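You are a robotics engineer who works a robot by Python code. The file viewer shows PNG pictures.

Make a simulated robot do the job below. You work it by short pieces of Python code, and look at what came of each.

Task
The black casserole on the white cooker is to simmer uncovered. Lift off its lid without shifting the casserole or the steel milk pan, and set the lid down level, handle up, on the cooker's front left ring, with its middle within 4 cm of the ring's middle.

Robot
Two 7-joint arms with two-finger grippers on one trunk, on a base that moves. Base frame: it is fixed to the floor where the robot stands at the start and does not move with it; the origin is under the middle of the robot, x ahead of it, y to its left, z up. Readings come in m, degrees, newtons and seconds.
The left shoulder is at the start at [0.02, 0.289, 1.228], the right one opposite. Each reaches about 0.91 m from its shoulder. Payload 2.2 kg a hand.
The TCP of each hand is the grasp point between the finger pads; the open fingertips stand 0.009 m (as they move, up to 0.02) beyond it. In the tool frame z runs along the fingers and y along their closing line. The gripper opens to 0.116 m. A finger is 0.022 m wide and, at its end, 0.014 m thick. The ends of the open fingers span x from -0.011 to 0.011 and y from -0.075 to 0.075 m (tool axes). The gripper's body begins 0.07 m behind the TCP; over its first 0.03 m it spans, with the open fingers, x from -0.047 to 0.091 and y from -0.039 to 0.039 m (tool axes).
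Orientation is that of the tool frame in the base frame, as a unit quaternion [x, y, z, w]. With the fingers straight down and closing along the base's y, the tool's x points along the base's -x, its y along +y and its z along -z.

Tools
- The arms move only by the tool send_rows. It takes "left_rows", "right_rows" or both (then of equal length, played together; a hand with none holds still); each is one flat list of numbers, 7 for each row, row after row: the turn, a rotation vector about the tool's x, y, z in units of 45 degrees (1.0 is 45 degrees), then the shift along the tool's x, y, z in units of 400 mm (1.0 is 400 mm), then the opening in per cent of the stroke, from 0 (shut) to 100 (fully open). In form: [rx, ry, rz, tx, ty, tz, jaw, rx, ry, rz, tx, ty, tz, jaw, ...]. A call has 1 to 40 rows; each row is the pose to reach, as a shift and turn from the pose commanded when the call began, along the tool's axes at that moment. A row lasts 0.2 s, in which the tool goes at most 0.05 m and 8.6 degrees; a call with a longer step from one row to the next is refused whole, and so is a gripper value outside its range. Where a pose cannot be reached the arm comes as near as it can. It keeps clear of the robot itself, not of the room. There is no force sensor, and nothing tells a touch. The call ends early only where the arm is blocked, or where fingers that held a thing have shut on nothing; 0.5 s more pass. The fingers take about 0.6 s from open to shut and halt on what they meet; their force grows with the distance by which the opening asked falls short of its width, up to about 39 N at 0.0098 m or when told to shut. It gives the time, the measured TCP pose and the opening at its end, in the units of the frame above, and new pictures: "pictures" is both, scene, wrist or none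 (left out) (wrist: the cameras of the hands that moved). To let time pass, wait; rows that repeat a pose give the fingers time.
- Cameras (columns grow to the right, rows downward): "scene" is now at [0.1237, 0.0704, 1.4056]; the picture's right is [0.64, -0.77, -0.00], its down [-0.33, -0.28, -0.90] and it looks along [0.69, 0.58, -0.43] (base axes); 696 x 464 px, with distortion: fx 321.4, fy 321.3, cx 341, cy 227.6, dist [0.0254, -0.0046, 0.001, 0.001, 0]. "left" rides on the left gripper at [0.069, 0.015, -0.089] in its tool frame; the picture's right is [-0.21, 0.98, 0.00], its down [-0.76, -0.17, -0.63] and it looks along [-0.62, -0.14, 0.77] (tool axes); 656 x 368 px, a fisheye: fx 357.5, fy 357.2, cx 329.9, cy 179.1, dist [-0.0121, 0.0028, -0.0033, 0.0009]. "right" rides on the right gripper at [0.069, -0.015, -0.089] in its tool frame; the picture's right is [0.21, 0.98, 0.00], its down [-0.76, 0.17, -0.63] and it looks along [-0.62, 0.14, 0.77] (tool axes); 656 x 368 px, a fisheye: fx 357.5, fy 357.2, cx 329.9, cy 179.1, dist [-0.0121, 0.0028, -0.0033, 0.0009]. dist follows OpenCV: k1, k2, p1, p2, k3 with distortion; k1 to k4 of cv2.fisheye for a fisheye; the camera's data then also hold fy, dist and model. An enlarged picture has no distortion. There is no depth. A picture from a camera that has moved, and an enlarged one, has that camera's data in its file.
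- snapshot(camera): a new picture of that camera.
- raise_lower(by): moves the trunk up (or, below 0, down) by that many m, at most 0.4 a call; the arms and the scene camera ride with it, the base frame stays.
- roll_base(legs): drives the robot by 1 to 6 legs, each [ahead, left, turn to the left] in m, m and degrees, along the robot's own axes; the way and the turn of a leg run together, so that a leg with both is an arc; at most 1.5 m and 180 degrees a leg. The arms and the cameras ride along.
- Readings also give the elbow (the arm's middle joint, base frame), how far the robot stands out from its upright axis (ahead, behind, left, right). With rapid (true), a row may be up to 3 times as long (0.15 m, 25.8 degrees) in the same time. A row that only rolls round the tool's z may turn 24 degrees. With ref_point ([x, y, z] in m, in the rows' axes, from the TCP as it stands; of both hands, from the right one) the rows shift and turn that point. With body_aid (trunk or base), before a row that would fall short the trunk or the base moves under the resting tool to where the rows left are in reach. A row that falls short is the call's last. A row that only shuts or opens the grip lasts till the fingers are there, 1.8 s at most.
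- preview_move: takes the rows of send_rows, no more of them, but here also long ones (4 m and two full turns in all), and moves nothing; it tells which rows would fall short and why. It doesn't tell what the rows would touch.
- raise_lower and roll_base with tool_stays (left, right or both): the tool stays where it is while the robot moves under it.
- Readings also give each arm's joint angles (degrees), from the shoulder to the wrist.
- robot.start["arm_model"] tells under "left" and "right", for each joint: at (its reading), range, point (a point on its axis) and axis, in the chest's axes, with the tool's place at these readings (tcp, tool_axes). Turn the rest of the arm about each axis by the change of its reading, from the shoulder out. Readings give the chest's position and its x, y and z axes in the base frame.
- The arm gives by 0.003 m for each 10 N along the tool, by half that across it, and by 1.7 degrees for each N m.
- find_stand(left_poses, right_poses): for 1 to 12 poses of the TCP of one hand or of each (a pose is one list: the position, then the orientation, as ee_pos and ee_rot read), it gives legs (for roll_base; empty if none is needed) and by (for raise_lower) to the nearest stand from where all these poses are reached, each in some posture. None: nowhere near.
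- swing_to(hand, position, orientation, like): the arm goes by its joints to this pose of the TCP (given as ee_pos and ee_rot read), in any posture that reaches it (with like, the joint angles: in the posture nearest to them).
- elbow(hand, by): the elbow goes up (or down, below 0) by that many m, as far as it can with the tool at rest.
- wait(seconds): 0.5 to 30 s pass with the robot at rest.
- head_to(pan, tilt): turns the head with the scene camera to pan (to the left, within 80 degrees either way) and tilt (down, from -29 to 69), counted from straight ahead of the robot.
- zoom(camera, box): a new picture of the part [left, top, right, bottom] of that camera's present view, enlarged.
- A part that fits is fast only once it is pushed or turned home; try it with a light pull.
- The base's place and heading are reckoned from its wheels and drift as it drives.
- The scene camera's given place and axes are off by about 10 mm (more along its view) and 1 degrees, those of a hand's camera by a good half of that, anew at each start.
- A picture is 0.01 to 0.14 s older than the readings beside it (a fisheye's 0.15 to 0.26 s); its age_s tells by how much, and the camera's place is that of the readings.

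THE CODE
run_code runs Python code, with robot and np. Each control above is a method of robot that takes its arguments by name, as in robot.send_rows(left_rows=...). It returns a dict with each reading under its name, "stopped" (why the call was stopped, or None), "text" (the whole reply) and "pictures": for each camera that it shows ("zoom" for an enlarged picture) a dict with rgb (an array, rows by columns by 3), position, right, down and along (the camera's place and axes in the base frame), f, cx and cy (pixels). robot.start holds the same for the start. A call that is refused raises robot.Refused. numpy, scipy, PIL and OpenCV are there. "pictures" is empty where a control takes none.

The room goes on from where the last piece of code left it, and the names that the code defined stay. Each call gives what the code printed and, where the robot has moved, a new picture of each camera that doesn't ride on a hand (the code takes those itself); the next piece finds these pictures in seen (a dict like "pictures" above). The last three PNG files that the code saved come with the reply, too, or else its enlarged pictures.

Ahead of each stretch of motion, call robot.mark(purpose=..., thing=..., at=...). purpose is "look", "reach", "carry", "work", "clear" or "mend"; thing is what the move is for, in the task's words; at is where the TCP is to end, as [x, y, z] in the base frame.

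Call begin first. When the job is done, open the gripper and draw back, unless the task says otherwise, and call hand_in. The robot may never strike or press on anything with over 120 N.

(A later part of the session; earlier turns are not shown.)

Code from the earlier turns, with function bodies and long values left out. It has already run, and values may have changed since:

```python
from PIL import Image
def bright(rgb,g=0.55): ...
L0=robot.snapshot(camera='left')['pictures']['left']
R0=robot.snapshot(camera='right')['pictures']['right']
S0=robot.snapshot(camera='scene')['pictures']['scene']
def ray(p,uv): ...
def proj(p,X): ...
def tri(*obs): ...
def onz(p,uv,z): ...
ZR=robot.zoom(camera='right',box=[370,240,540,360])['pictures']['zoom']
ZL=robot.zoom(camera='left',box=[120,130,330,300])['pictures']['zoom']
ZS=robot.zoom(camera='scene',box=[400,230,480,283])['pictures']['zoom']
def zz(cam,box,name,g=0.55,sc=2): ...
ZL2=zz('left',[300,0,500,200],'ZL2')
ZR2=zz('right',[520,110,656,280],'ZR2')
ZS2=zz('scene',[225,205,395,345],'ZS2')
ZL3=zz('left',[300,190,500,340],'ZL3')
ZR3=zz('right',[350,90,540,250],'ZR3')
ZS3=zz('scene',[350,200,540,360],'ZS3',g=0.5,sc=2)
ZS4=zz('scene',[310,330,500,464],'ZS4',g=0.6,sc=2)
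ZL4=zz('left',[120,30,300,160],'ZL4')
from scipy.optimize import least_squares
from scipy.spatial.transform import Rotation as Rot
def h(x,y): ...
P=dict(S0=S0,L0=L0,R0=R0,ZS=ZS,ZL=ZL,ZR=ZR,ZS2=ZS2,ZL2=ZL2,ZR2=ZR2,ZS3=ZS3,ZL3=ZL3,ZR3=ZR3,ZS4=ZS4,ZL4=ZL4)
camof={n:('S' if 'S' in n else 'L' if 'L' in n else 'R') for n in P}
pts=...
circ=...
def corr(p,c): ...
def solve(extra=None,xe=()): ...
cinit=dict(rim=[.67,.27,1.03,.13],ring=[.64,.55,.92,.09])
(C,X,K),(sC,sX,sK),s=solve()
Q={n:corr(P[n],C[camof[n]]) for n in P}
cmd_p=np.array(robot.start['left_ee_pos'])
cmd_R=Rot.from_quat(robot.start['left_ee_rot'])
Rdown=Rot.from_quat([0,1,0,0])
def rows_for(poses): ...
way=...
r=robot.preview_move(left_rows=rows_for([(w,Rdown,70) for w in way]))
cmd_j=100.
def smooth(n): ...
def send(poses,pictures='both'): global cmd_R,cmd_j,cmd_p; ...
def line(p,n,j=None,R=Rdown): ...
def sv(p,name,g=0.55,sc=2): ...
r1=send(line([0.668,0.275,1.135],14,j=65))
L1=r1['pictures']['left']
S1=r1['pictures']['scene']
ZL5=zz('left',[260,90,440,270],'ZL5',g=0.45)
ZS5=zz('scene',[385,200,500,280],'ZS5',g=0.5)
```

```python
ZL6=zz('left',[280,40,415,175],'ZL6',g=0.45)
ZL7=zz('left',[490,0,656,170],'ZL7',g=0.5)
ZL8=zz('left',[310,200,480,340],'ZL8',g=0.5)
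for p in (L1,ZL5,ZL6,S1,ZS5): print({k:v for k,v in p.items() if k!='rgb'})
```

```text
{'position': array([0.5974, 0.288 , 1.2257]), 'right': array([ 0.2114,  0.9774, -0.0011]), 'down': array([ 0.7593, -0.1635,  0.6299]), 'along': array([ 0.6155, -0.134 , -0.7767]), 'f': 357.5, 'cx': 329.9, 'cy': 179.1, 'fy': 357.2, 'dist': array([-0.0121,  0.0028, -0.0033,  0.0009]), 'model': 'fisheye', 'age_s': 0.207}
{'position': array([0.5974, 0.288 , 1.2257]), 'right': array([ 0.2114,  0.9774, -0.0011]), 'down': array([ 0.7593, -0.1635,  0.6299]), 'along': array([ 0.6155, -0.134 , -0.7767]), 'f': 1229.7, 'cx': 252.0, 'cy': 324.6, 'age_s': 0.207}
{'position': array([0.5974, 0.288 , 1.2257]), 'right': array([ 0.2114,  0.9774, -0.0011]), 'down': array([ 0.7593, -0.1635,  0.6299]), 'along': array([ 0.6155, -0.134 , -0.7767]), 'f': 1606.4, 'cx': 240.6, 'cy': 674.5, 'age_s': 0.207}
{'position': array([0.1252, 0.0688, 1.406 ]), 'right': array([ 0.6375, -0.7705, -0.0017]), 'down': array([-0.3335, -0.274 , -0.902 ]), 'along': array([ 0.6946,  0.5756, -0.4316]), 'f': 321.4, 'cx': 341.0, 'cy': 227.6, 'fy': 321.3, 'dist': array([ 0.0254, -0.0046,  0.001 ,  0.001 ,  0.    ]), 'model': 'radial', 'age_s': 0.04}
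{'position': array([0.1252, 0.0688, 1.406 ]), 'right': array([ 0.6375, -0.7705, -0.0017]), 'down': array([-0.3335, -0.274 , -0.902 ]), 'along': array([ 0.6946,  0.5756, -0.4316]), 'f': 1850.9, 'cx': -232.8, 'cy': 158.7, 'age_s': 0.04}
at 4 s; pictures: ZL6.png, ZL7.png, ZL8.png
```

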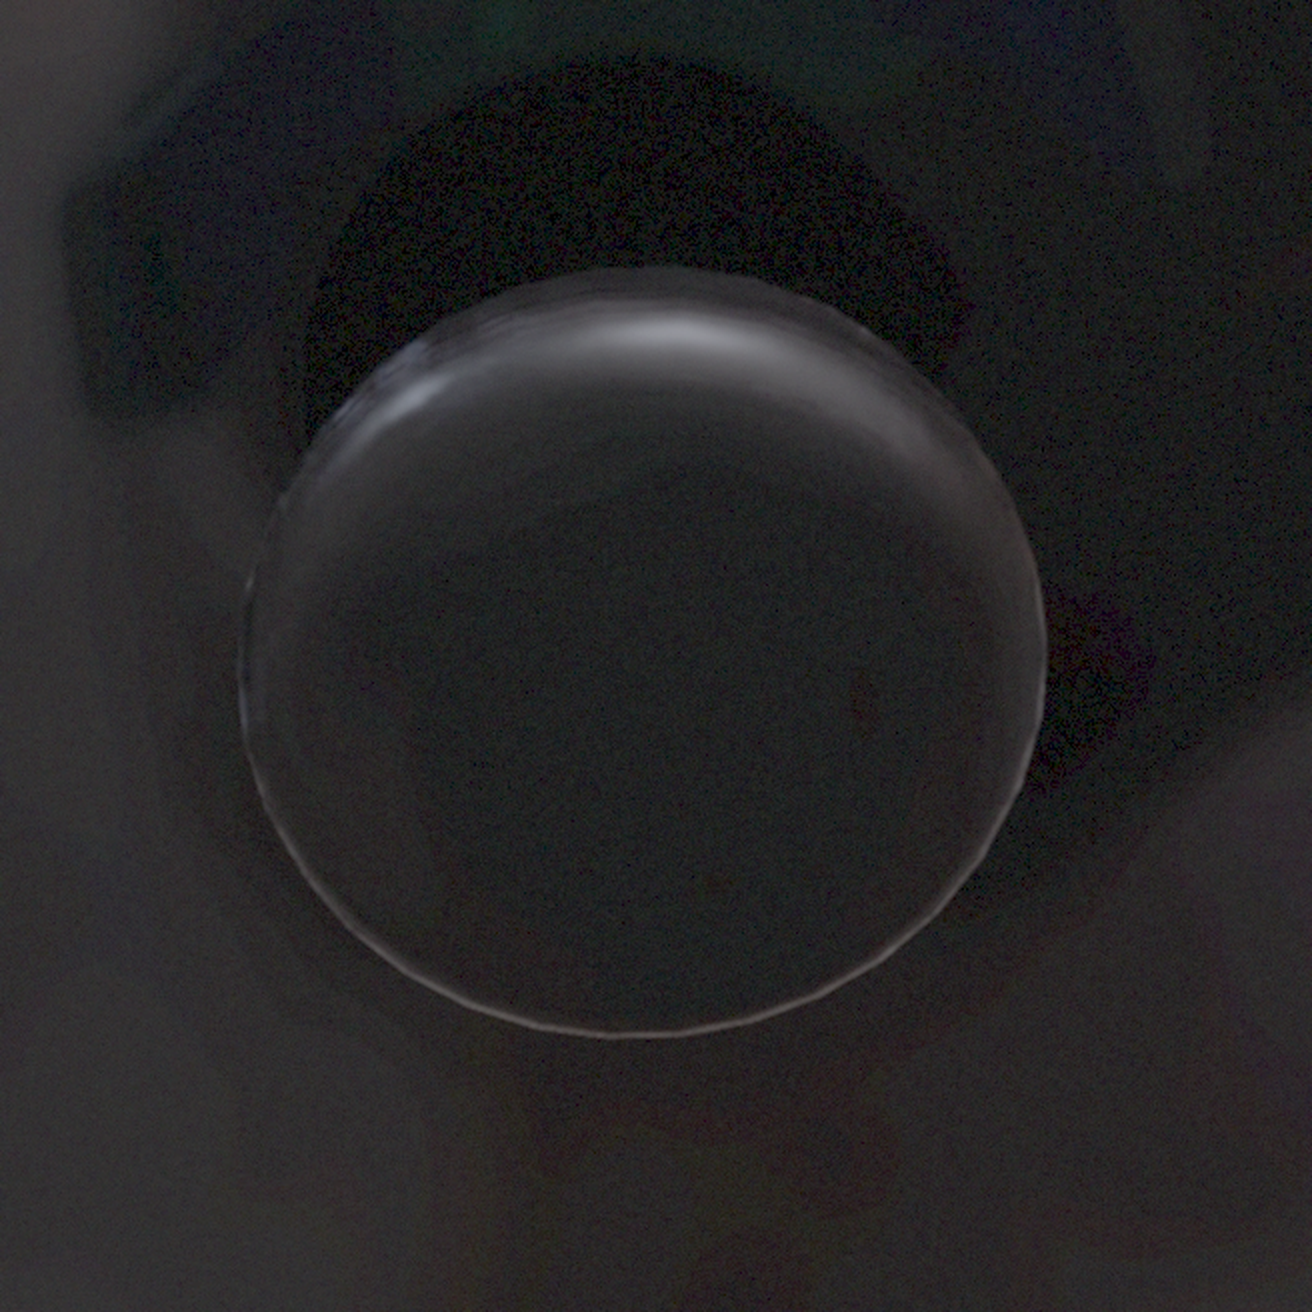

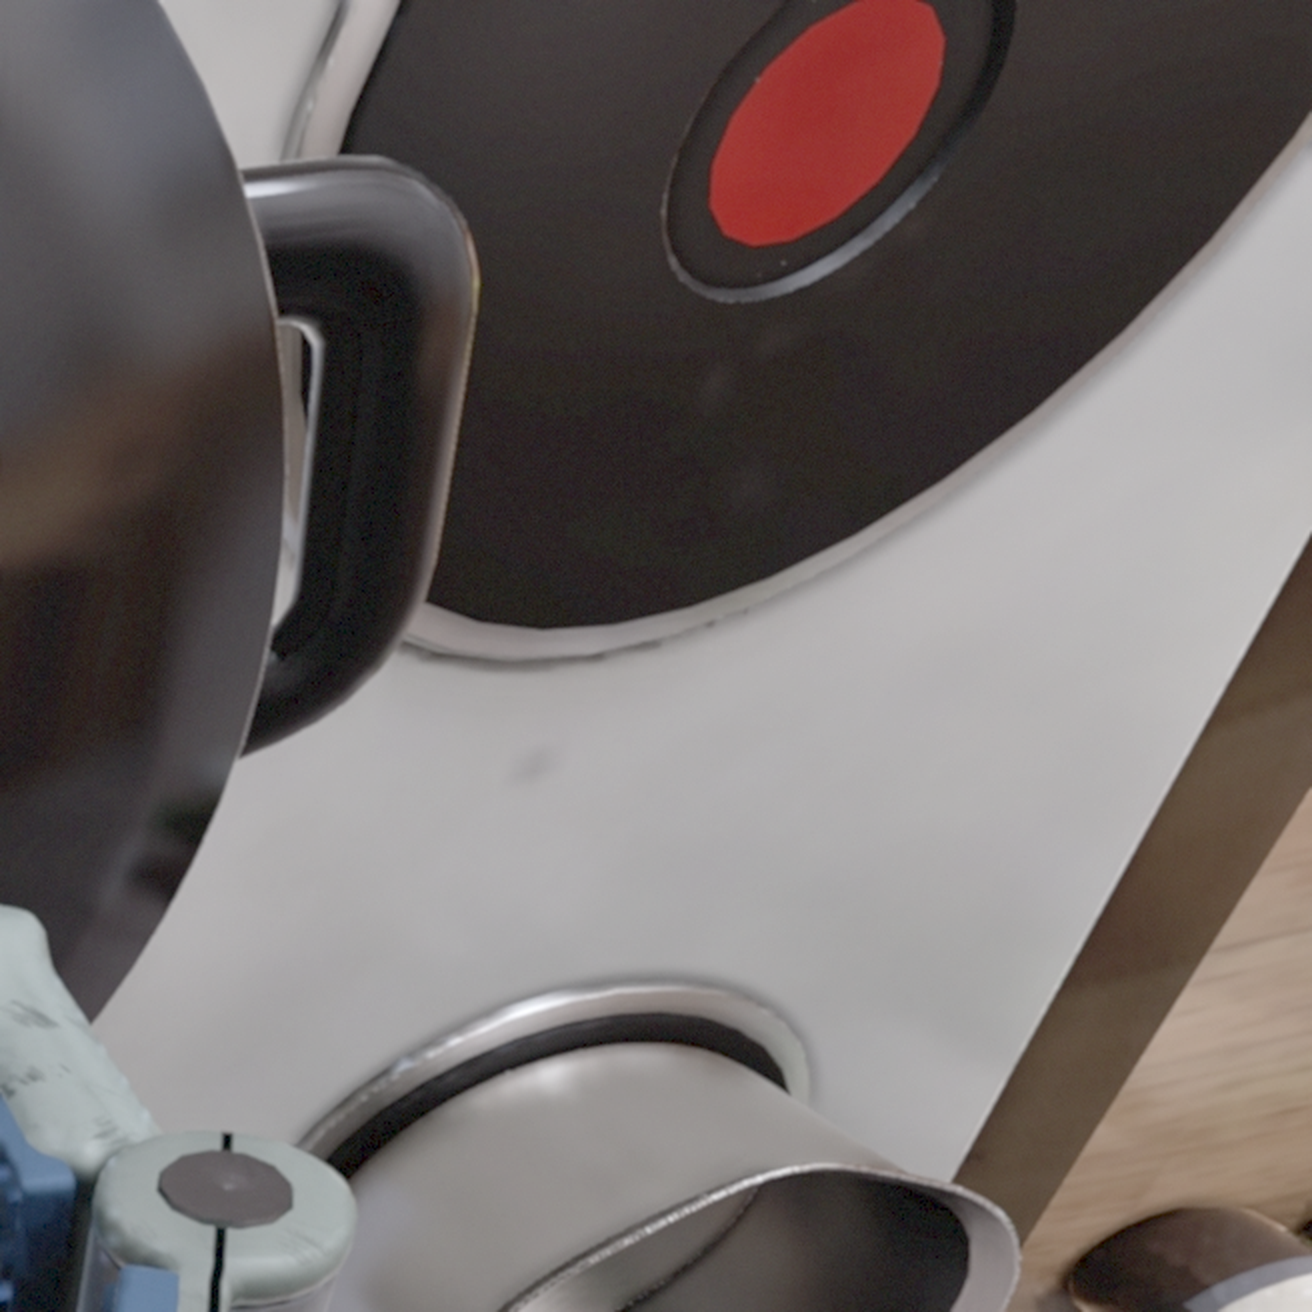

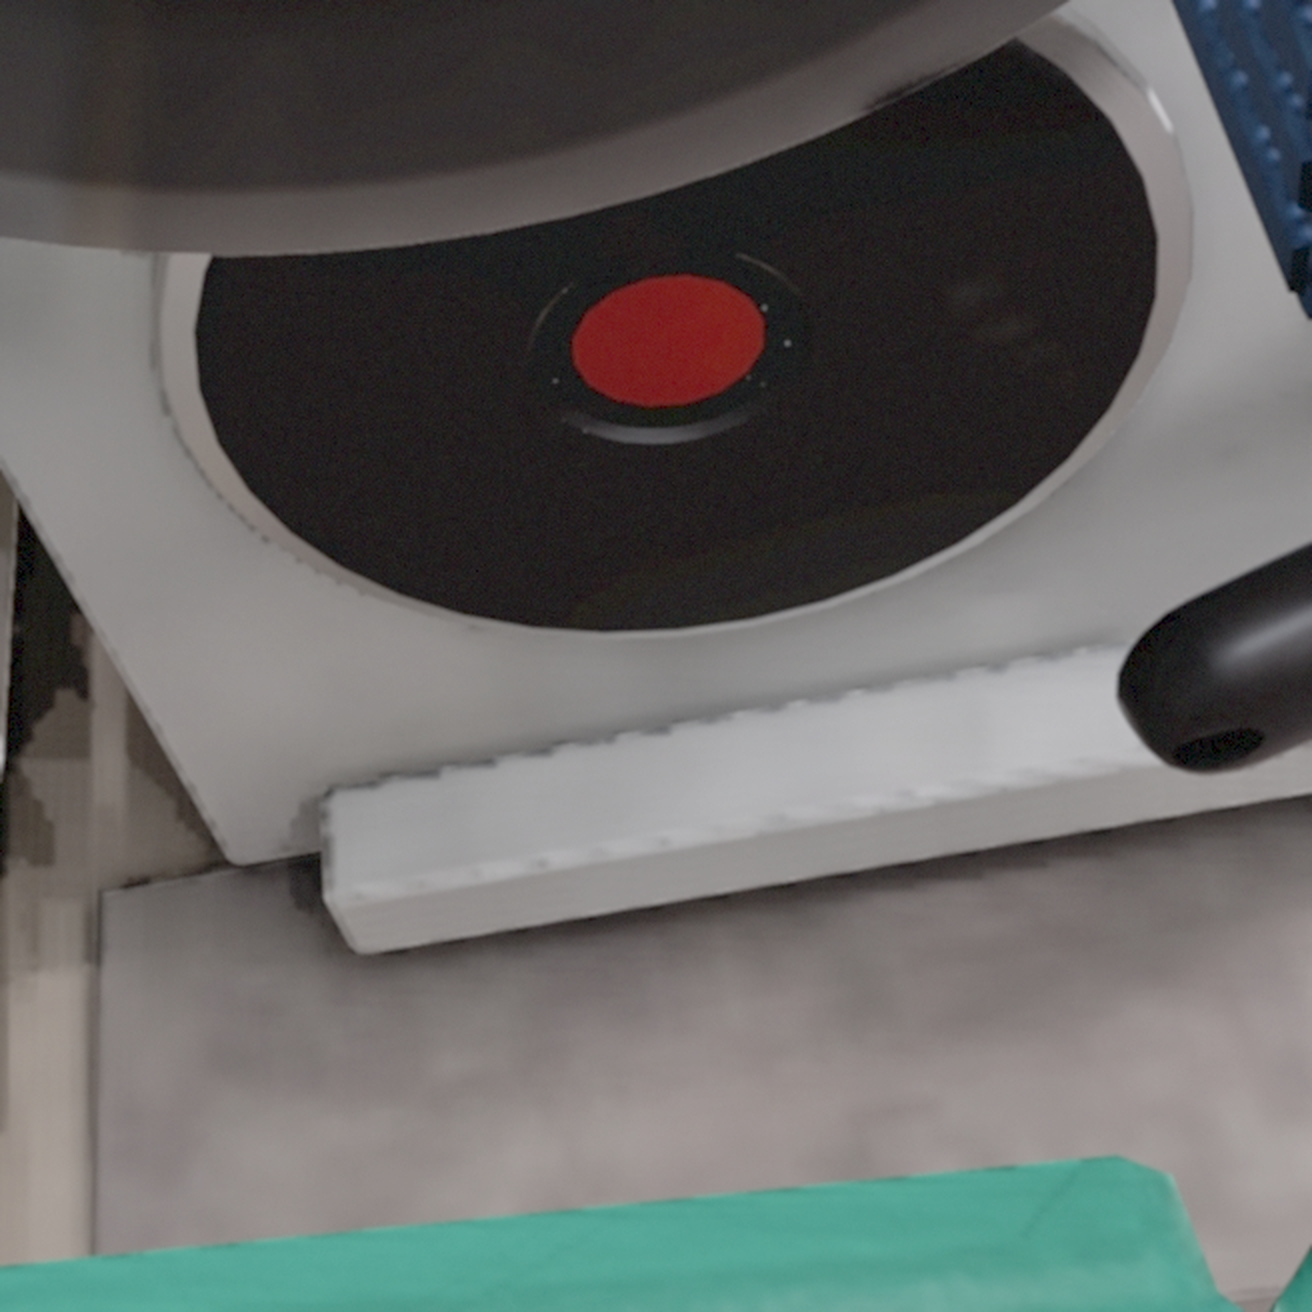

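```python
new=dict(L1=L1,ZL5=ZL5,ZL6=ZL6,ZL7=ZL7,ZL8=ZL8,ZS5=ZS5)
shot={n:camof[n]+'0' for n in P}
P.update(new)
for n in new: camof[n]='S' if 'S' in n else 'L'; shot[n]=camof[n]+'1'
pts['red']=pts['red'][:2]+[('ZL7',825,122)]
pts['sm']=pts['sm'][:2]+[('ZL7',535,765)]
pts['br']=pts['br'][:2]+[('ZL8',236,864)]
pts['red2']=[('ZL',1115,976),('ZL8',668,341),('ZL5',1042,1039)]
pts['hole']=[('ZL8',1218,747),('ZS5',727,239),('ZS3',702,121)]
pts['dl']=[('ZS5',395,82),('ZL7',228,1186)]
pts['dr']=[('ZS5',979,249),('L1',388,469)]
pts['tl']=[('ZS5',414,343),('L1',922,209)]
pts['tr']=[('ZS5',876,499),('L1',497,288)]
pts['knob']=[('ZS',680,402),('ZR',550,740),('ZS5',650,612),('ZL6',642,654)]
circ['rim']=circ['rim'][:48]+[('ZL7',q) for q in [(162,0),(240,172),(283,450),(268,650),(200,845),(95,1015)]]+[('ZL5',q) for q in [(55,857),(300,925),(600,953),(900,920),(1200,828)]]+[('L1',q) for q in [(302,5),(294,90),(310,195),(365,300)]]
circ['ring']=circ['ring'][:31]+[('ZL7',q) for q in [(398,5),(342,150),(430,603),(550,628),(750,585),(1030,412),(1210,243)]]
TCP1=np.array(r1['left_ee_pos']);R1=Rot.from_quat(r1['left_ee_rot'])
def solve():
    names=list(pts);cn=list(circ);sh=sorted(set(shot.values()))
    X0=[tri(*[(P[n],h(x,y)) for n,x,y in pts[k]])[0] for k in names]
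    nc=18+6*len(sh)
    x0=np.r_[np.zeros(nc),np.ravel(X0),np.ravel([cinit[k] for k in cn])]
    def unpack(x):
        C=dict(zip(['S','L','R']+sh,x[:nc].reshape(-1,6)));X=dict(zip(names,x[nc:nc+3*len(names)].reshape(-1,3)));K=dict(zip(cn,x[nc+3*len(names):].reshape(-1,4)))
        return C,X,K
    def res(x):
        C,X,K=unpack(x);Q={n:corr(P[n],C[camof[n]]+C[shot[n]]) for n in P};r=[]
        for k in names:
            for n,u,v in pts[k]:
                o,d=ray(Q[n],h(u,v));r+=list(np.cross(X[k]-o,d)/(0.002 if k in('fl','br','mh','tile','tl','tr','hole') else 0.0007))
        for k in cn:
            for n,q in circ[k]:
                w=onz(Q[n],h(*q),K[k][2]);r.append((np.linalg.norm(w[:2]-K[k][:2])-K[k][3])/0.0015)
        for c in C:
            sa,sp=dict(S=(0.8,0.008),L=(0.45,0.004),R=(0.45,0.004)).get(c,(0.12,0.001))
            r+=list(C[c][:3]/np.radians(sa))+list(C[c][3:]/sp)
        for g in (['z1','z2','z3','z4','z5'],['w1','w2','w3','w4','w5'],['fl','sm','br'],['red','red2']):
            zs=np.array([X[k][2] for k in g]);r+=list((zs-zs.mean())/(0.0005 if len(g)!=3 else 0.001))
        r+=list((X['ct']-X['cb'])[:2]/0.0005)
        a,b=R1.inv().apply(X['dl']-TCP1),R1.inv().apply(X['dr']-TCP1)
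        r+=[(a[0]-b[0])/0.0005,(a[2]-b[2])/0.0005,(a[1]+b[1])/0.002]
        a,b=R1.inv().apply(X['tl']-TCP1),R1.inv().apply(X['tr']-TCP1)
        r+=[(a[0]-0.011)/0.0015,(b[0]-0.011)/0.0015]
        return np.array(r)
    s=least_squares(res,x0,loss='soft_l1',x_scale=0.01,max_nfev=30)
    cov=np.linalg.inv(s.jac.T@s.jac)
    return unpack(s.x),unpack(np.sqrt(np.diag(cov))),s
(C,X,K),(sC,sX,sK),s=solve()
print(s.cost,len(s.fun),np.abs(s.fun).max())
for c in C: print(c,np.degrees(C[c][:3]),C[c][3:])
for k in X: print(k,X[k],sX[k])
for k in K: print(k,K[k],sK[k])
for k in ('dl','dr','tl','tr','knob'): print(k,'tool',R1.inv().apply(X[k]-TCP1))
Q={n:corr(P[n],C[camof[n]]+C[shot[n]]) for n in P}
print('knob base',tri((Q['ZS'],h(652,540)),(Q['ZR'],h(525,664))))
print('knob w',np.linalg.norm(onz(Q['ZL6'],h(239,660),X['knob'][2])-onz(Q['ZL6'],h(1046,650),X['knob'][2])))
for z in (1.005,1.012,1.018):
    o=[onz(Q['ZL'],h(*q),z) for q in [(1180,540),(1235,650)]]+[onz(Q['ZL7'],h(*q),z) for q in [(478,290),(440,540)]]
    print(z,[ (w[:2].round(3),round(np.linalg.norm(w[:2]-K['ring'][:2]),3)) for w in o])
```

```text
24.08196979252056 378 1.9449375860648295
S [-1.5056  0.1322 -0.668 ] [-0.0006 -0.0027  0.0101]
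L [ 0.563  -0.6619  0.1613] [-0.0078 -0.0009 -0.0054]
R [ 0.2677 -0.036  -0.2403] [-0.001   0.0015  0.0078]
L0 [-0.0234 -0.0039  0.027 ] [ 0.0001  0.0003 -0.0004]
L1 [ 0.0524 -0.023  -0.0157] [-0.0003 -0.0003  0.0002]
R0 [ 0.0165 -0.0026 -0.0152] [-0.0001  0.0001  0.0002]
S0 [-0.0082  0.0158 -0.015 ] [ 0.0001 -0.0001  0.    ]
S1 [-0.0077 -0.0128  0.0033] [-0.0001  0.0001  0.0001]
z1 [0.4753 0.6035 0.886 ] [0.0028 0.0021 0.0045]
z2 [0.4862 0.5011 0.886 ] [0.0026 0.0018 0.0045]
z3 [0.4974 0.3983 0.8859] [0.0026 0.0016 0.0045]
z4 [0.5082 0.2953 0.886 ] [0.0025 0.0015 0.0045]
z5 [0.5193 0.1926 0.8861] [0.0025 0.0015 0.0045]
w1 [0.4423 0.5994 0.8685] [0.0028 0.0022 0.0045]
w2 [0.453  0.4971 0.8686] [0.0027 0.0018 0.0045]
w3 [0.4642 0.3944 0.8688] [0.0026 0.0016 0.0045]
w4 [0.4752 0.2918 0.8687] [0.0026 0.0016 0.0045]
w5 [0.4863 0.1887 0.8687] [0.0026 0.0015 0.0045]
ct [0.4541 0.6963 0.9096] [0.0029 0.0025 0.0046]
cb [0.4539 0.6964 0.8701] [0.003  0.0025 0.0047]
red [0.6362 0.5428 0.9176] [0.0027 0.0018 0.0046]
fl [0.4722 0.6612 0.9106] [0.0031 0.0029 0.0048]
sm [0.7612 0.5352 0.9111] [0.003  0.0019 0.0047]
br [1.1134 0.1823 0.9105] [0.0055 0.0028 0.0048]
tile [1.1025 0.4719 1.0278] [0.006  0.0029 0.0053]
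mh [0.9201 0.4833 0.9759] [0.0049 0.0026 0.0052]
red2 [0.9425 0.3001 0.9176] [0.0038 0.0018 0.0046]
hole [0.9391 0.3672 1.016 ] [0.0158 0.0054 0.0094]
dl [0.6531 0.3228 1.1635] [0.0024 0.0012 0.0044]
dr [0.6533 0.2263 1.1637] [0.0024 0.0011 0.0044]
tl [0.6545 0.3141 1.1176] [0.0014 0.0021 0.0047]
tr [0.6547 0.2341 1.1173] [0.0014 0.0019 0.0046]
knob [0.6664 0.2708 1.0767] [0.0024 0.0012 0.0044]
rim [0.6669 0.2706 1.0332 0.1227] [0.0025 0.0013 0.0044 0.0006]
ring [0.6368 0.543  0.9176 0.0892] [0.0028 0.0019 0.0046 0.0005]
dl tool [ 0.0126  0.0484 -0.0268]
dr tool [ 0.0125 -0.0481 -0.0268]
tl tool [0.0111 0.0397 0.0192]
tr tool [ 0.0111 -0.0402  0.0196]
knob tool [-0.0009 -0.0034  0.0602]
knob base (array([0.6678, 0.2712, 1.0579]), [0.00037357044236749777, 0.00037357044236759377])
knob w 0.04164227313793005
1.005 [(array([0.64 , 0.417]), np.float64(0.126)), (array([0.683, 0.421]), np.float64(0.13)), (array([0.634, 0.429]), np.float64(0.114)), (array([0.668, 0.433]), np.float64(0.114))]
1.012 [(array([0.634, 0.42 ]), np.float64(0.123)), (array([0.677, 0.423]), np.float64(0.126)), (array([0.632, 0.425]), np.float64(0.118)), (array([0.666, 0.428]), np.float64(0.118))]
1.018 [(array([0.629, 0.421]), np.float64(0.122)), (array([0.671, 0.425]), np.float64(0.123)), (array([0.631, 0.421]), np.float64(0.122)), (array([0.663, 0.424]), np.float64(0.122))]
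at 4 s; pictures: none, as the robot has not moved
```

```python
off=cmd_p-TCP1
G=np.array([0.6665,0.2707,1.083])
robot.mark(purpose='reach',thing="the black casserole's lid",at=G.tolist())
r2=send(line(G+off,5,j=55))
L2=r2['pictures']['left'];sv(L2,'L2',0.5)
ZS6=zz('scene',[385,205,500,285],'ZS6',g=0.5)
ZL9=zz('left',[230,90,470,290],'ZL9',g=0.45)
```

```text
stopped None | cmd [0.6688 0.2713 1.0812] | pos [0.6671, 0.271, 1.0847] [-0.001, 1.0, 0.001, 0.0] w 0.0633 elbow [0.3438, 0.212, 1.3841] [120.4, -14.2, -25.2, 56.5, 30.5, -70.1, -12.7] t 5.4 chest [0.005, 0.0013, 1.2263]
at 5 s; pictures: scene, L2.png, ZS6.png, ZL9.png
```

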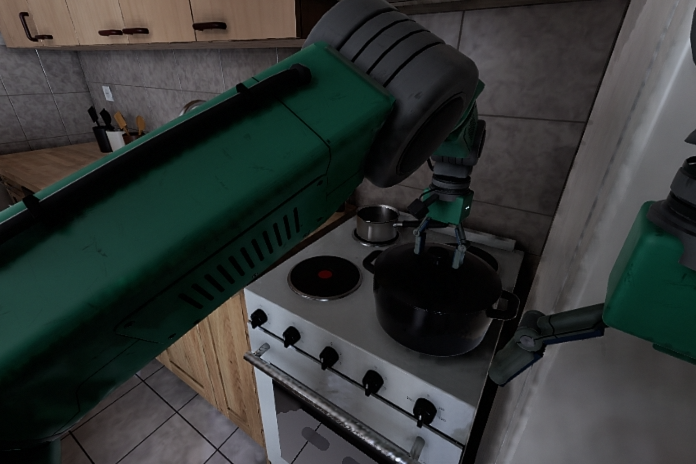

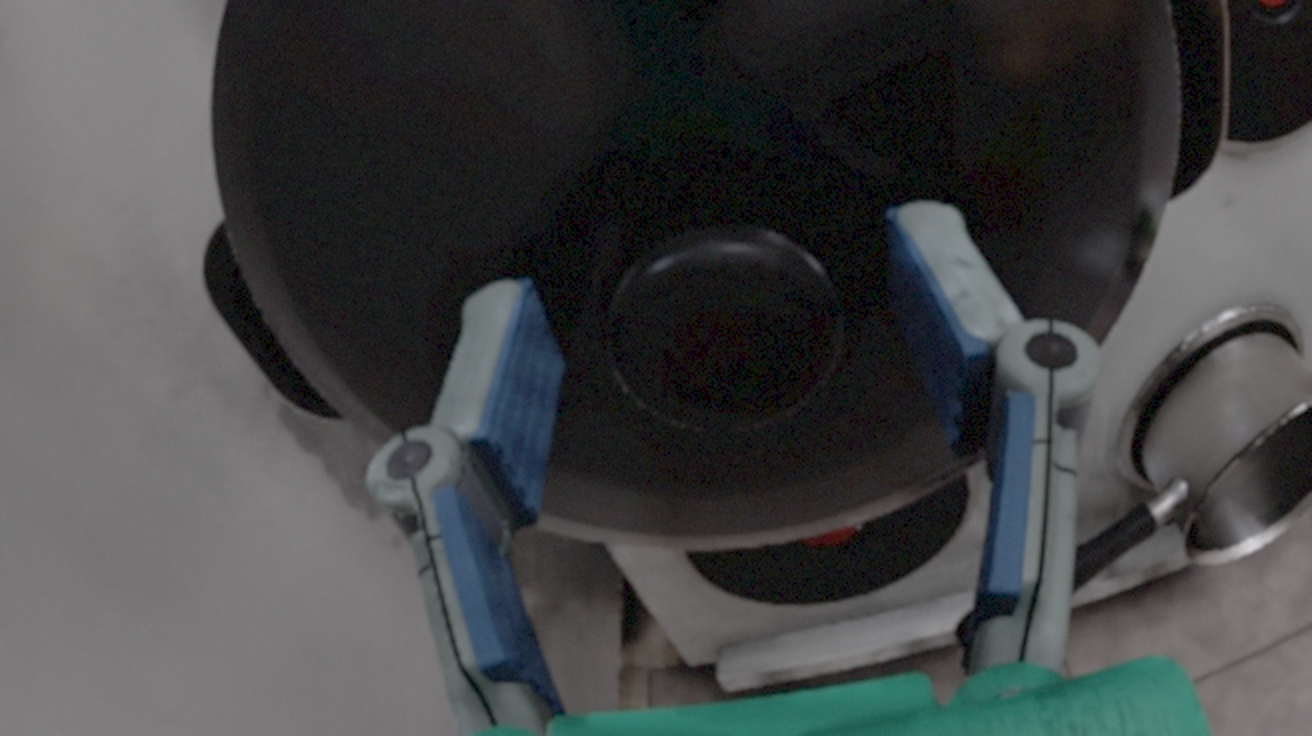

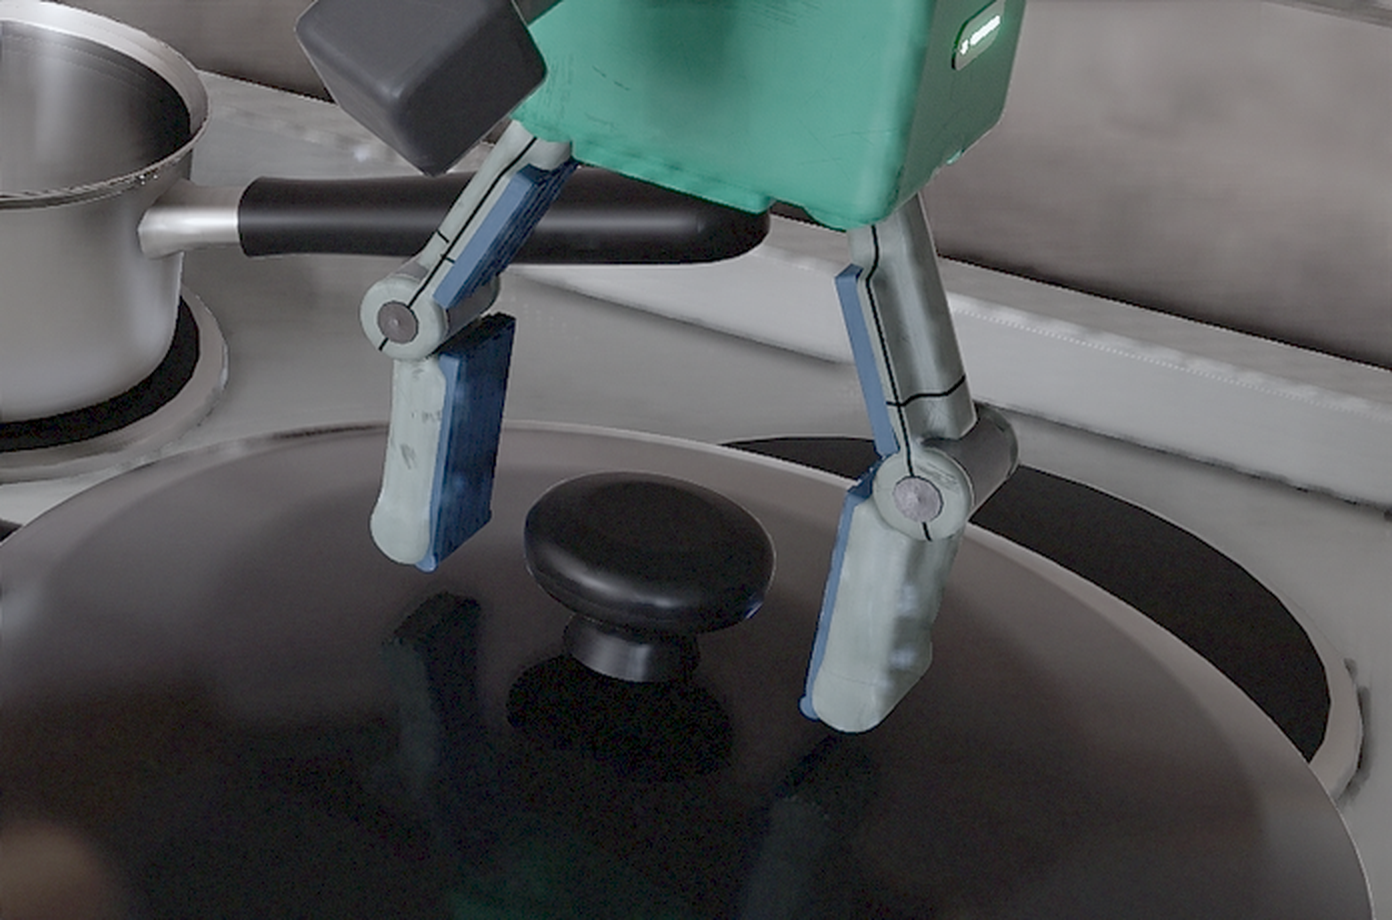

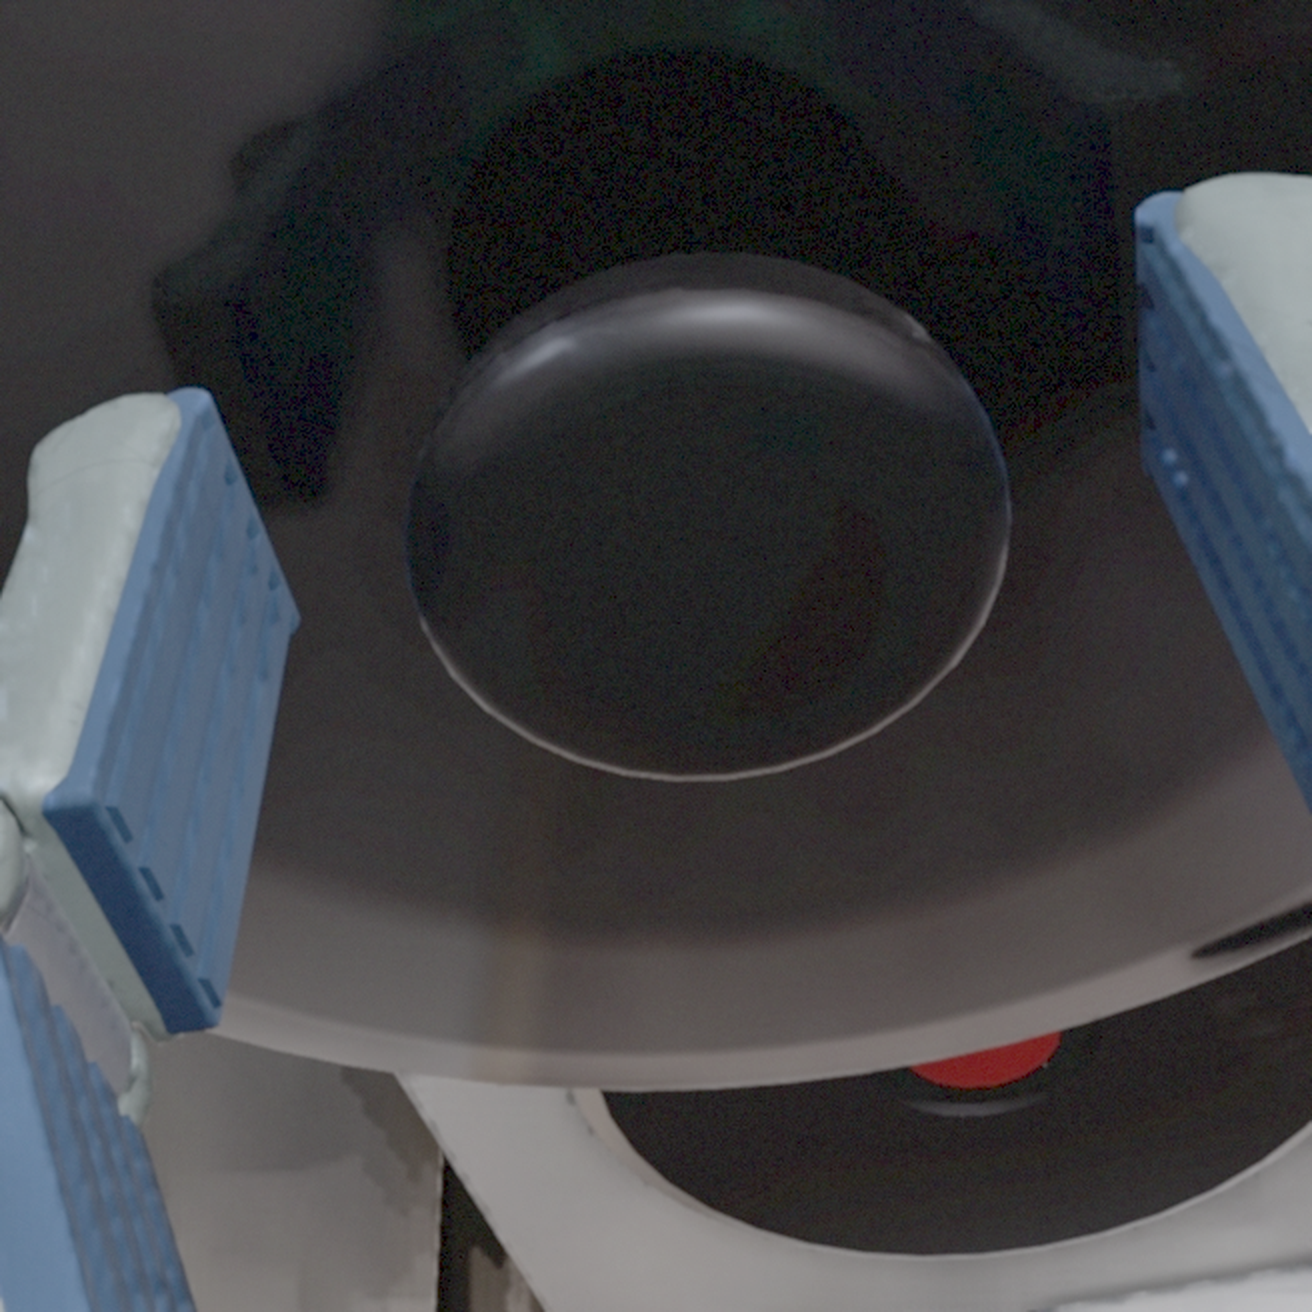

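```python
robot.mark(purpose='reach',thing="the black casserole's lid",at=G.tolist())
pg=cmd_p+np.array([-0.0003,0,-0.0015])
r3=send([(pg,Rdown,40),(pg,Rdown,25),(pg,Rdown,0)])
Lg=r3['pictures']['left'];Tg=np.array(r3['left_ee_pos'])
if r3['stopped'] is None and 0.034<r3['left_grip_width']<0.046:
    robot.mark(purpose='carry',thing="the black casserole's lid",at=[0.6665,0.2707,1.135])
    r4=send(line(pg+[0,0,0.052],6))
    L4=r4['pictures']['left'];sv(L4,'L4',0.5)
    ZS7=zz('scene',[350,200,540,360],'ZS7',g=0.5)
```

```text
stopped None | cmd [0.6685 0.2713 1.0797] | pos [0.6675, 0.2708, 1.0829] [-0.001, 1.0, 0.001, -0.001] w 0.0353 elbow [0.3454, 0.2113, 1.3813] [120.1, -14.1, -25.2, 56.3, 30.4, -70.1, -12.6] t 6.2 chest [0.0048, 0.0014, 1.2263]
stopped None | cmd [0.6685 0.2713 1.1317] | pos [0.6692, 0.2716, 1.1314] [-0.001, 1.0, 0.001, -0.001] w 0.0353 elbow [0.3357, 0.2139, 1.3995] [122.9, -14.1, -26.8, 53.3, 30.5, -76.1, -12.0] t 7.7 chest [0.0062, 0.0026, 1.2268]
at 8 s; pictures: scene, L4.png, ZS7.png
```

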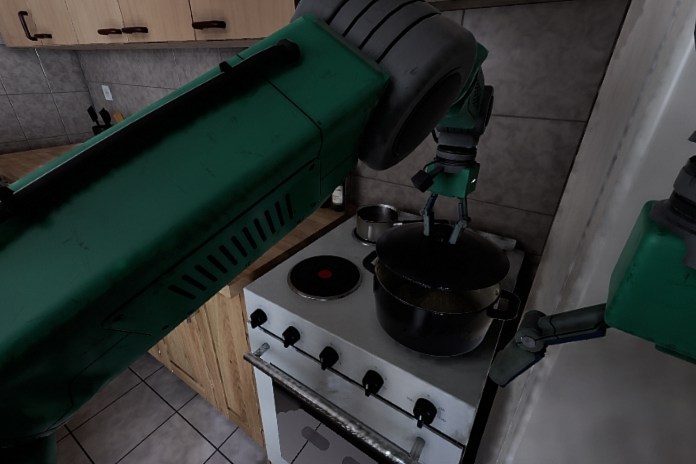

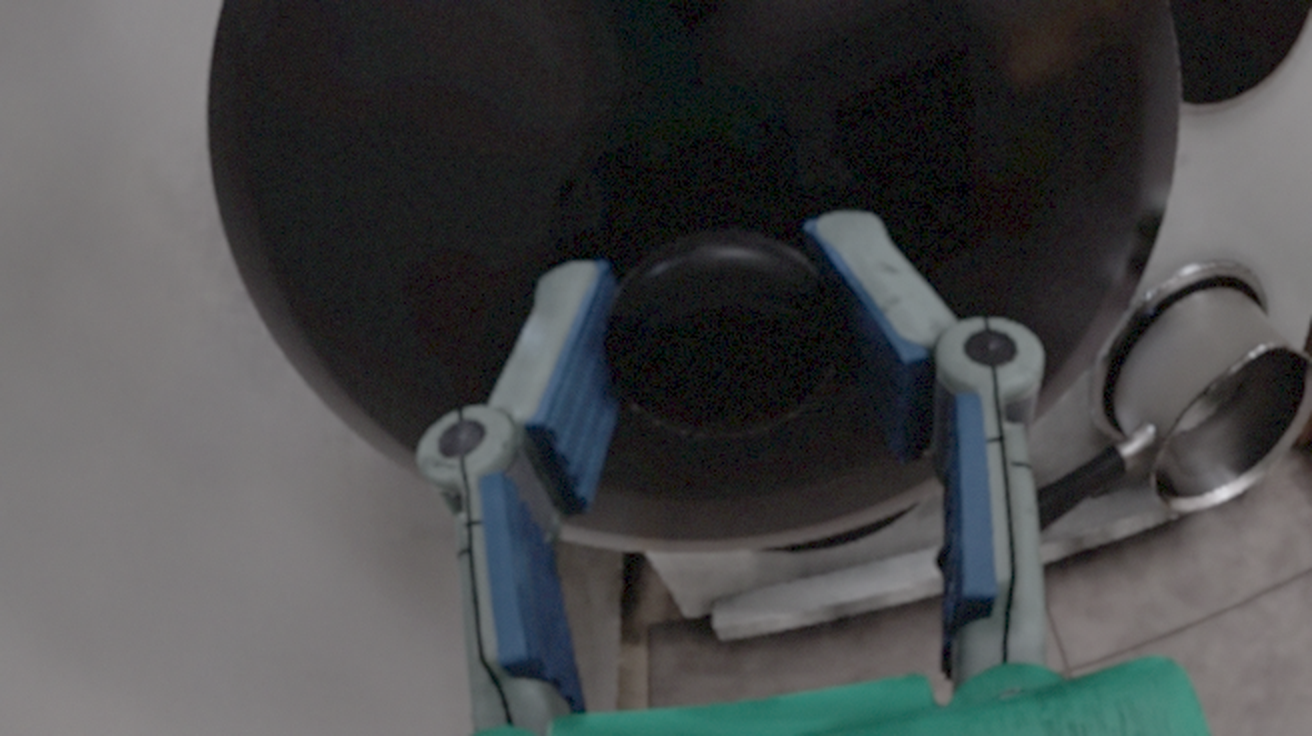

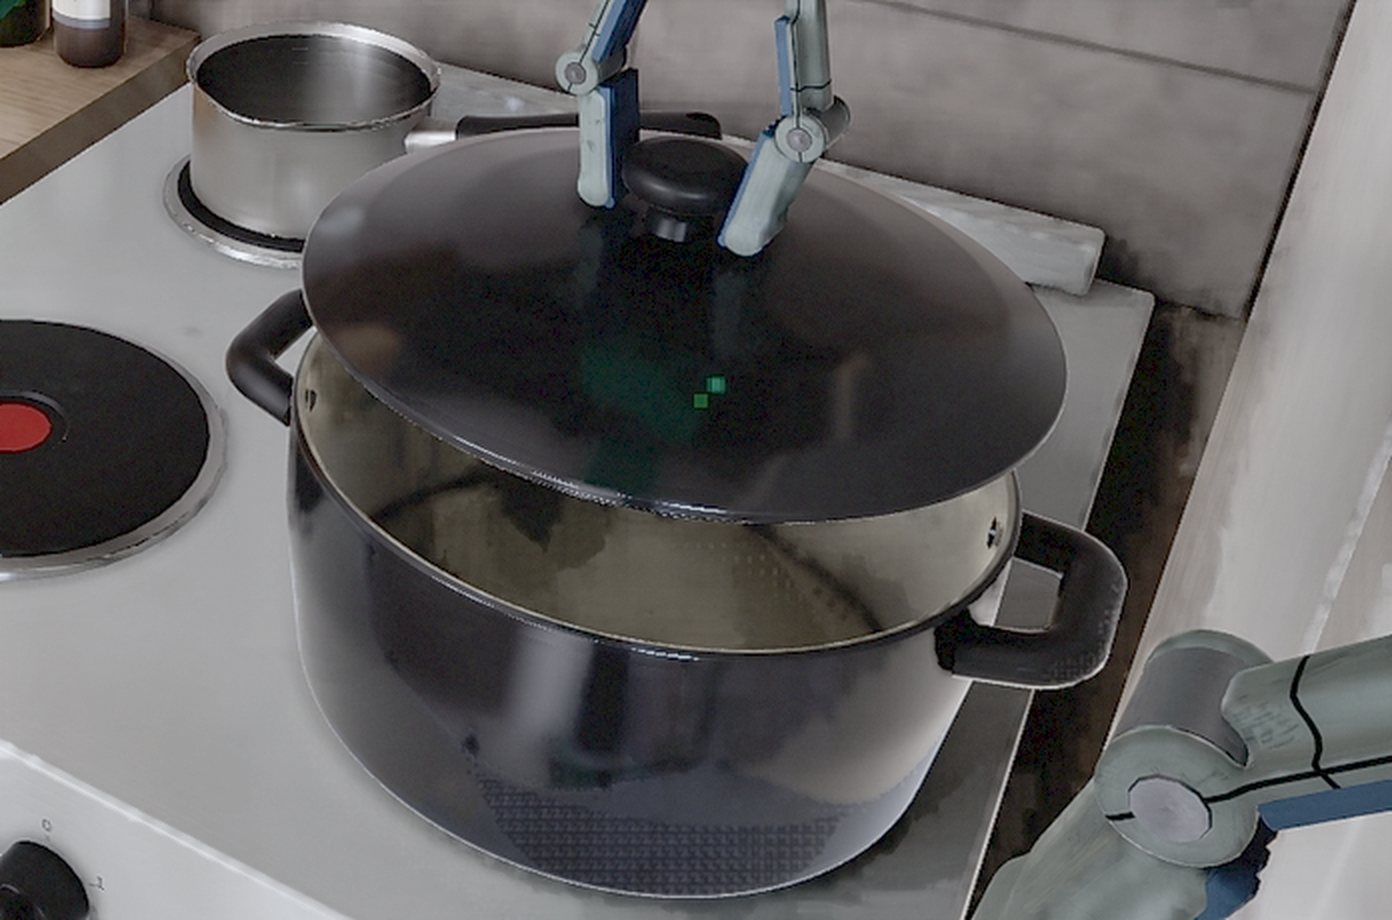

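```python
from scipy.interpolate import PchipInterpolator
off=cmd_p-np.array(r4['left_ee_pos'])
ring=np.array([0.6370,0.5432])
W=np.array([r4['left_ee_pos'],(0.652,0.42,1.1314),(0.640,0.525,1.128),(0.636,0.560,1.113),(0.635,0.570,1.085),(0.635,0.569,1.045),(0.6368,0.551,1.008),(0.6375,0.544,0.987)])+off
d=np.r_[0,np.cumsum(np.linalg.norm(np.diff(W,axis=0),axis=1))]
sp=PchipInterpolator(d,W)
n=22;t=np.linspace(0,1,400);v=t*(1-t)**1.7;cs=np.cumsum(v);cs/=cs[-1]
path=sp(np.interp(np.arange(1,n+1)/n,t,cs)*d[-1])
print(path, np.linalg.norm(np.diff(path,axis=0),axis=1).max())
poses=[(p,Rdown,0) for p in path]
pv=robot.preview_move(left_rows=rows_for(poses));print(pv['text'])
if 'every row is in reach' in pv['text']:
    robot.mark(purpose='carry',thing="the lid, to the cooker's front left ring",at=[0.637,0.543,0.967])
    r5=send(poses)
    L5=r5['pictures']['left'];sv(L5,'L5',0.5)
    ZS8=zz('scene',[245,205,415,335],'ZS8',g=0.5)
```

```text
[[0.668  0.2757 1.1317]
 [0.6666 0.2874 1.1317]
 [0.6645 0.3054 1.1317]
 [0.6619 0.3282 1.1317]
 [0.6588 0.355  1.1317]
 [0.6554 0.3845 1.1317]
 [0.6517 0.4158 1.1317]
 [0.648  0.4483 1.1315]
 [0.6443 0.4811 1.1306]
 [0.6407 0.5126 1.1291]
 [0.6372 0.5432 1.1237]
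 [0.6349 0.5637 1.1071]
 [0.6343 0.5697 1.0805]
 [0.6343 0.5692 1.0566]
 [0.6345 0.5669 1.0372]
 [0.6353 0.5583 1.022 ]
 [0.636  0.5513 1.0098]
 [0.6364 0.5477 1.0002]
 [0.6366 0.5455 0.9935]
 [0.6367 0.5443 0.9894]
 [0.6368 0.5438 0.9876]
 [0.6368 0.5437 0.9873]] 0.033017717504953616
every row is in reach
stopped None | cmd [0.6368 0.5437 0.9873] | pos [0.6353, 0.5422, 0.9874] [-0.001, 1.0, 0.001, -0.001] w 0.0353 elbow [0.3604, 0.3745, 1.3247] [110.7, 11.2, -29.4, 51.3, 26.3, -63.3, -33.5] t 13.0 chest [0.0067, 0.0054, 1.2259]
at 13 s; pictures: scene, L5.png, ZS8.png
```

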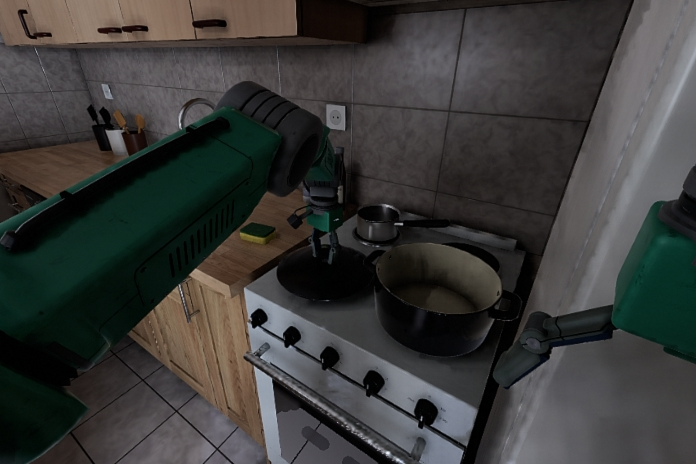

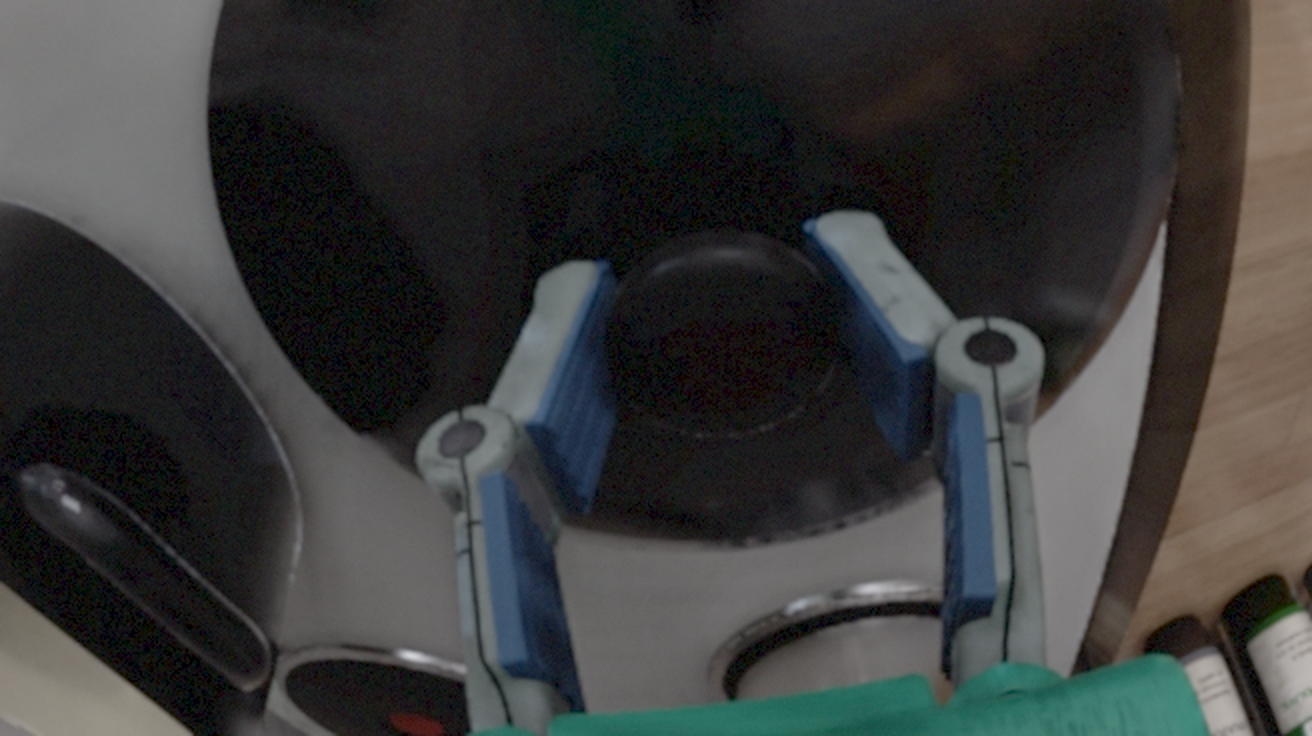

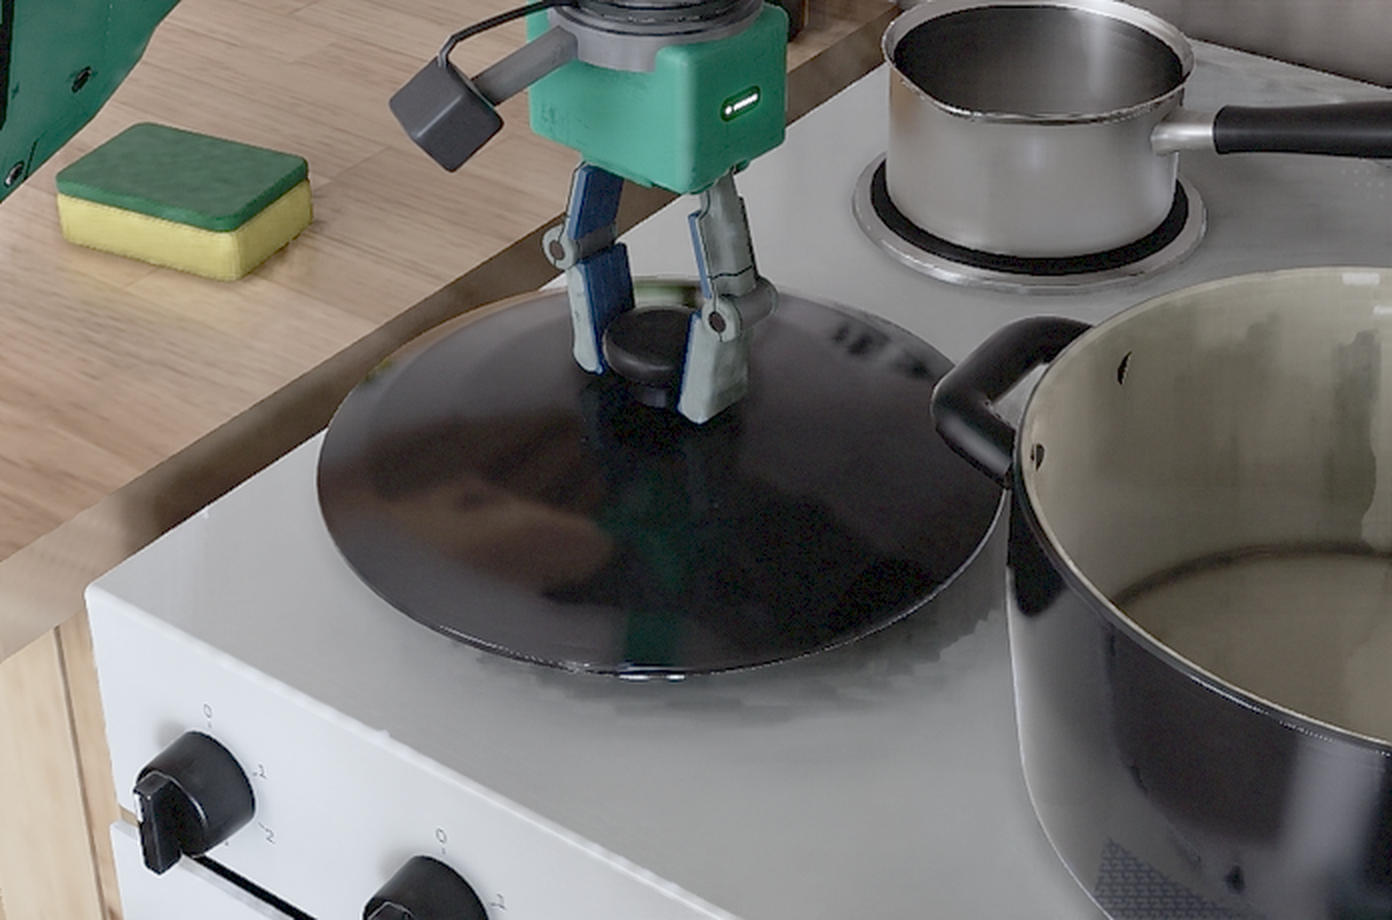

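```python
q8=corr(ZS8,C['S'])
rim8=[(317,480),(345,400),(430,330),(560,287),(800,297),(930,345),(1005,495),(960,570),(850,640),(660,675),(520,660),(400,605),(335,540)]
def fitc(q,pp,R=K['rim'][3]):
    f=lambda x:[np.linalg.norm(onz(q,h(*p),x[2])[:2]-x[:2])-R for p in pp]
    s=least_squares(f,[.637,.543,.93]);return s.x,np.abs(s.fun).max()
print(fitc(q8,rim8), (proj(q8,X['z1'])+.5)*2-.5,(proj(q8,X['z2'])+.5)*2-.5)
r6=send(line([0.6383,0.5445,0.968],6))
print('measured - cmd',np.array(r6['left_ee_pos'])-cmd_p)
sv(r6['pictures']['left'],'L6',0.5)
ZS9=zz('scene',[245,205,415,335],'ZS9',g=0.5)
ZR9=zz('right',[540,170,640,270],'ZR9',g=0.5)
```

```text
(array([0.6363, 0.5428, 0.9346]), np.float64(0.003362387785848242)) [[208.7103 710.0846]] [[442.0289 834.9951]]
stopped None | cmd [0.6383 0.5445 0.968 ] | pos [0.6357, 0.5419, 0.9779] [0.0, 1.0, 0.001, 0.0] w 0.0353 elbow [0.3625, 0.3764, 1.3167] [108.9, 11.8, -28.9, 49.5, 26.3, -63.1, -33.2] t 14.3 chest [0.0045, 0.0035, 1.2271]
measured - cmd [-0.0026 -0.0026  0.0099]
at 14 s; pictures: scene, L6.png, ZS9.png, ZR9.png
```

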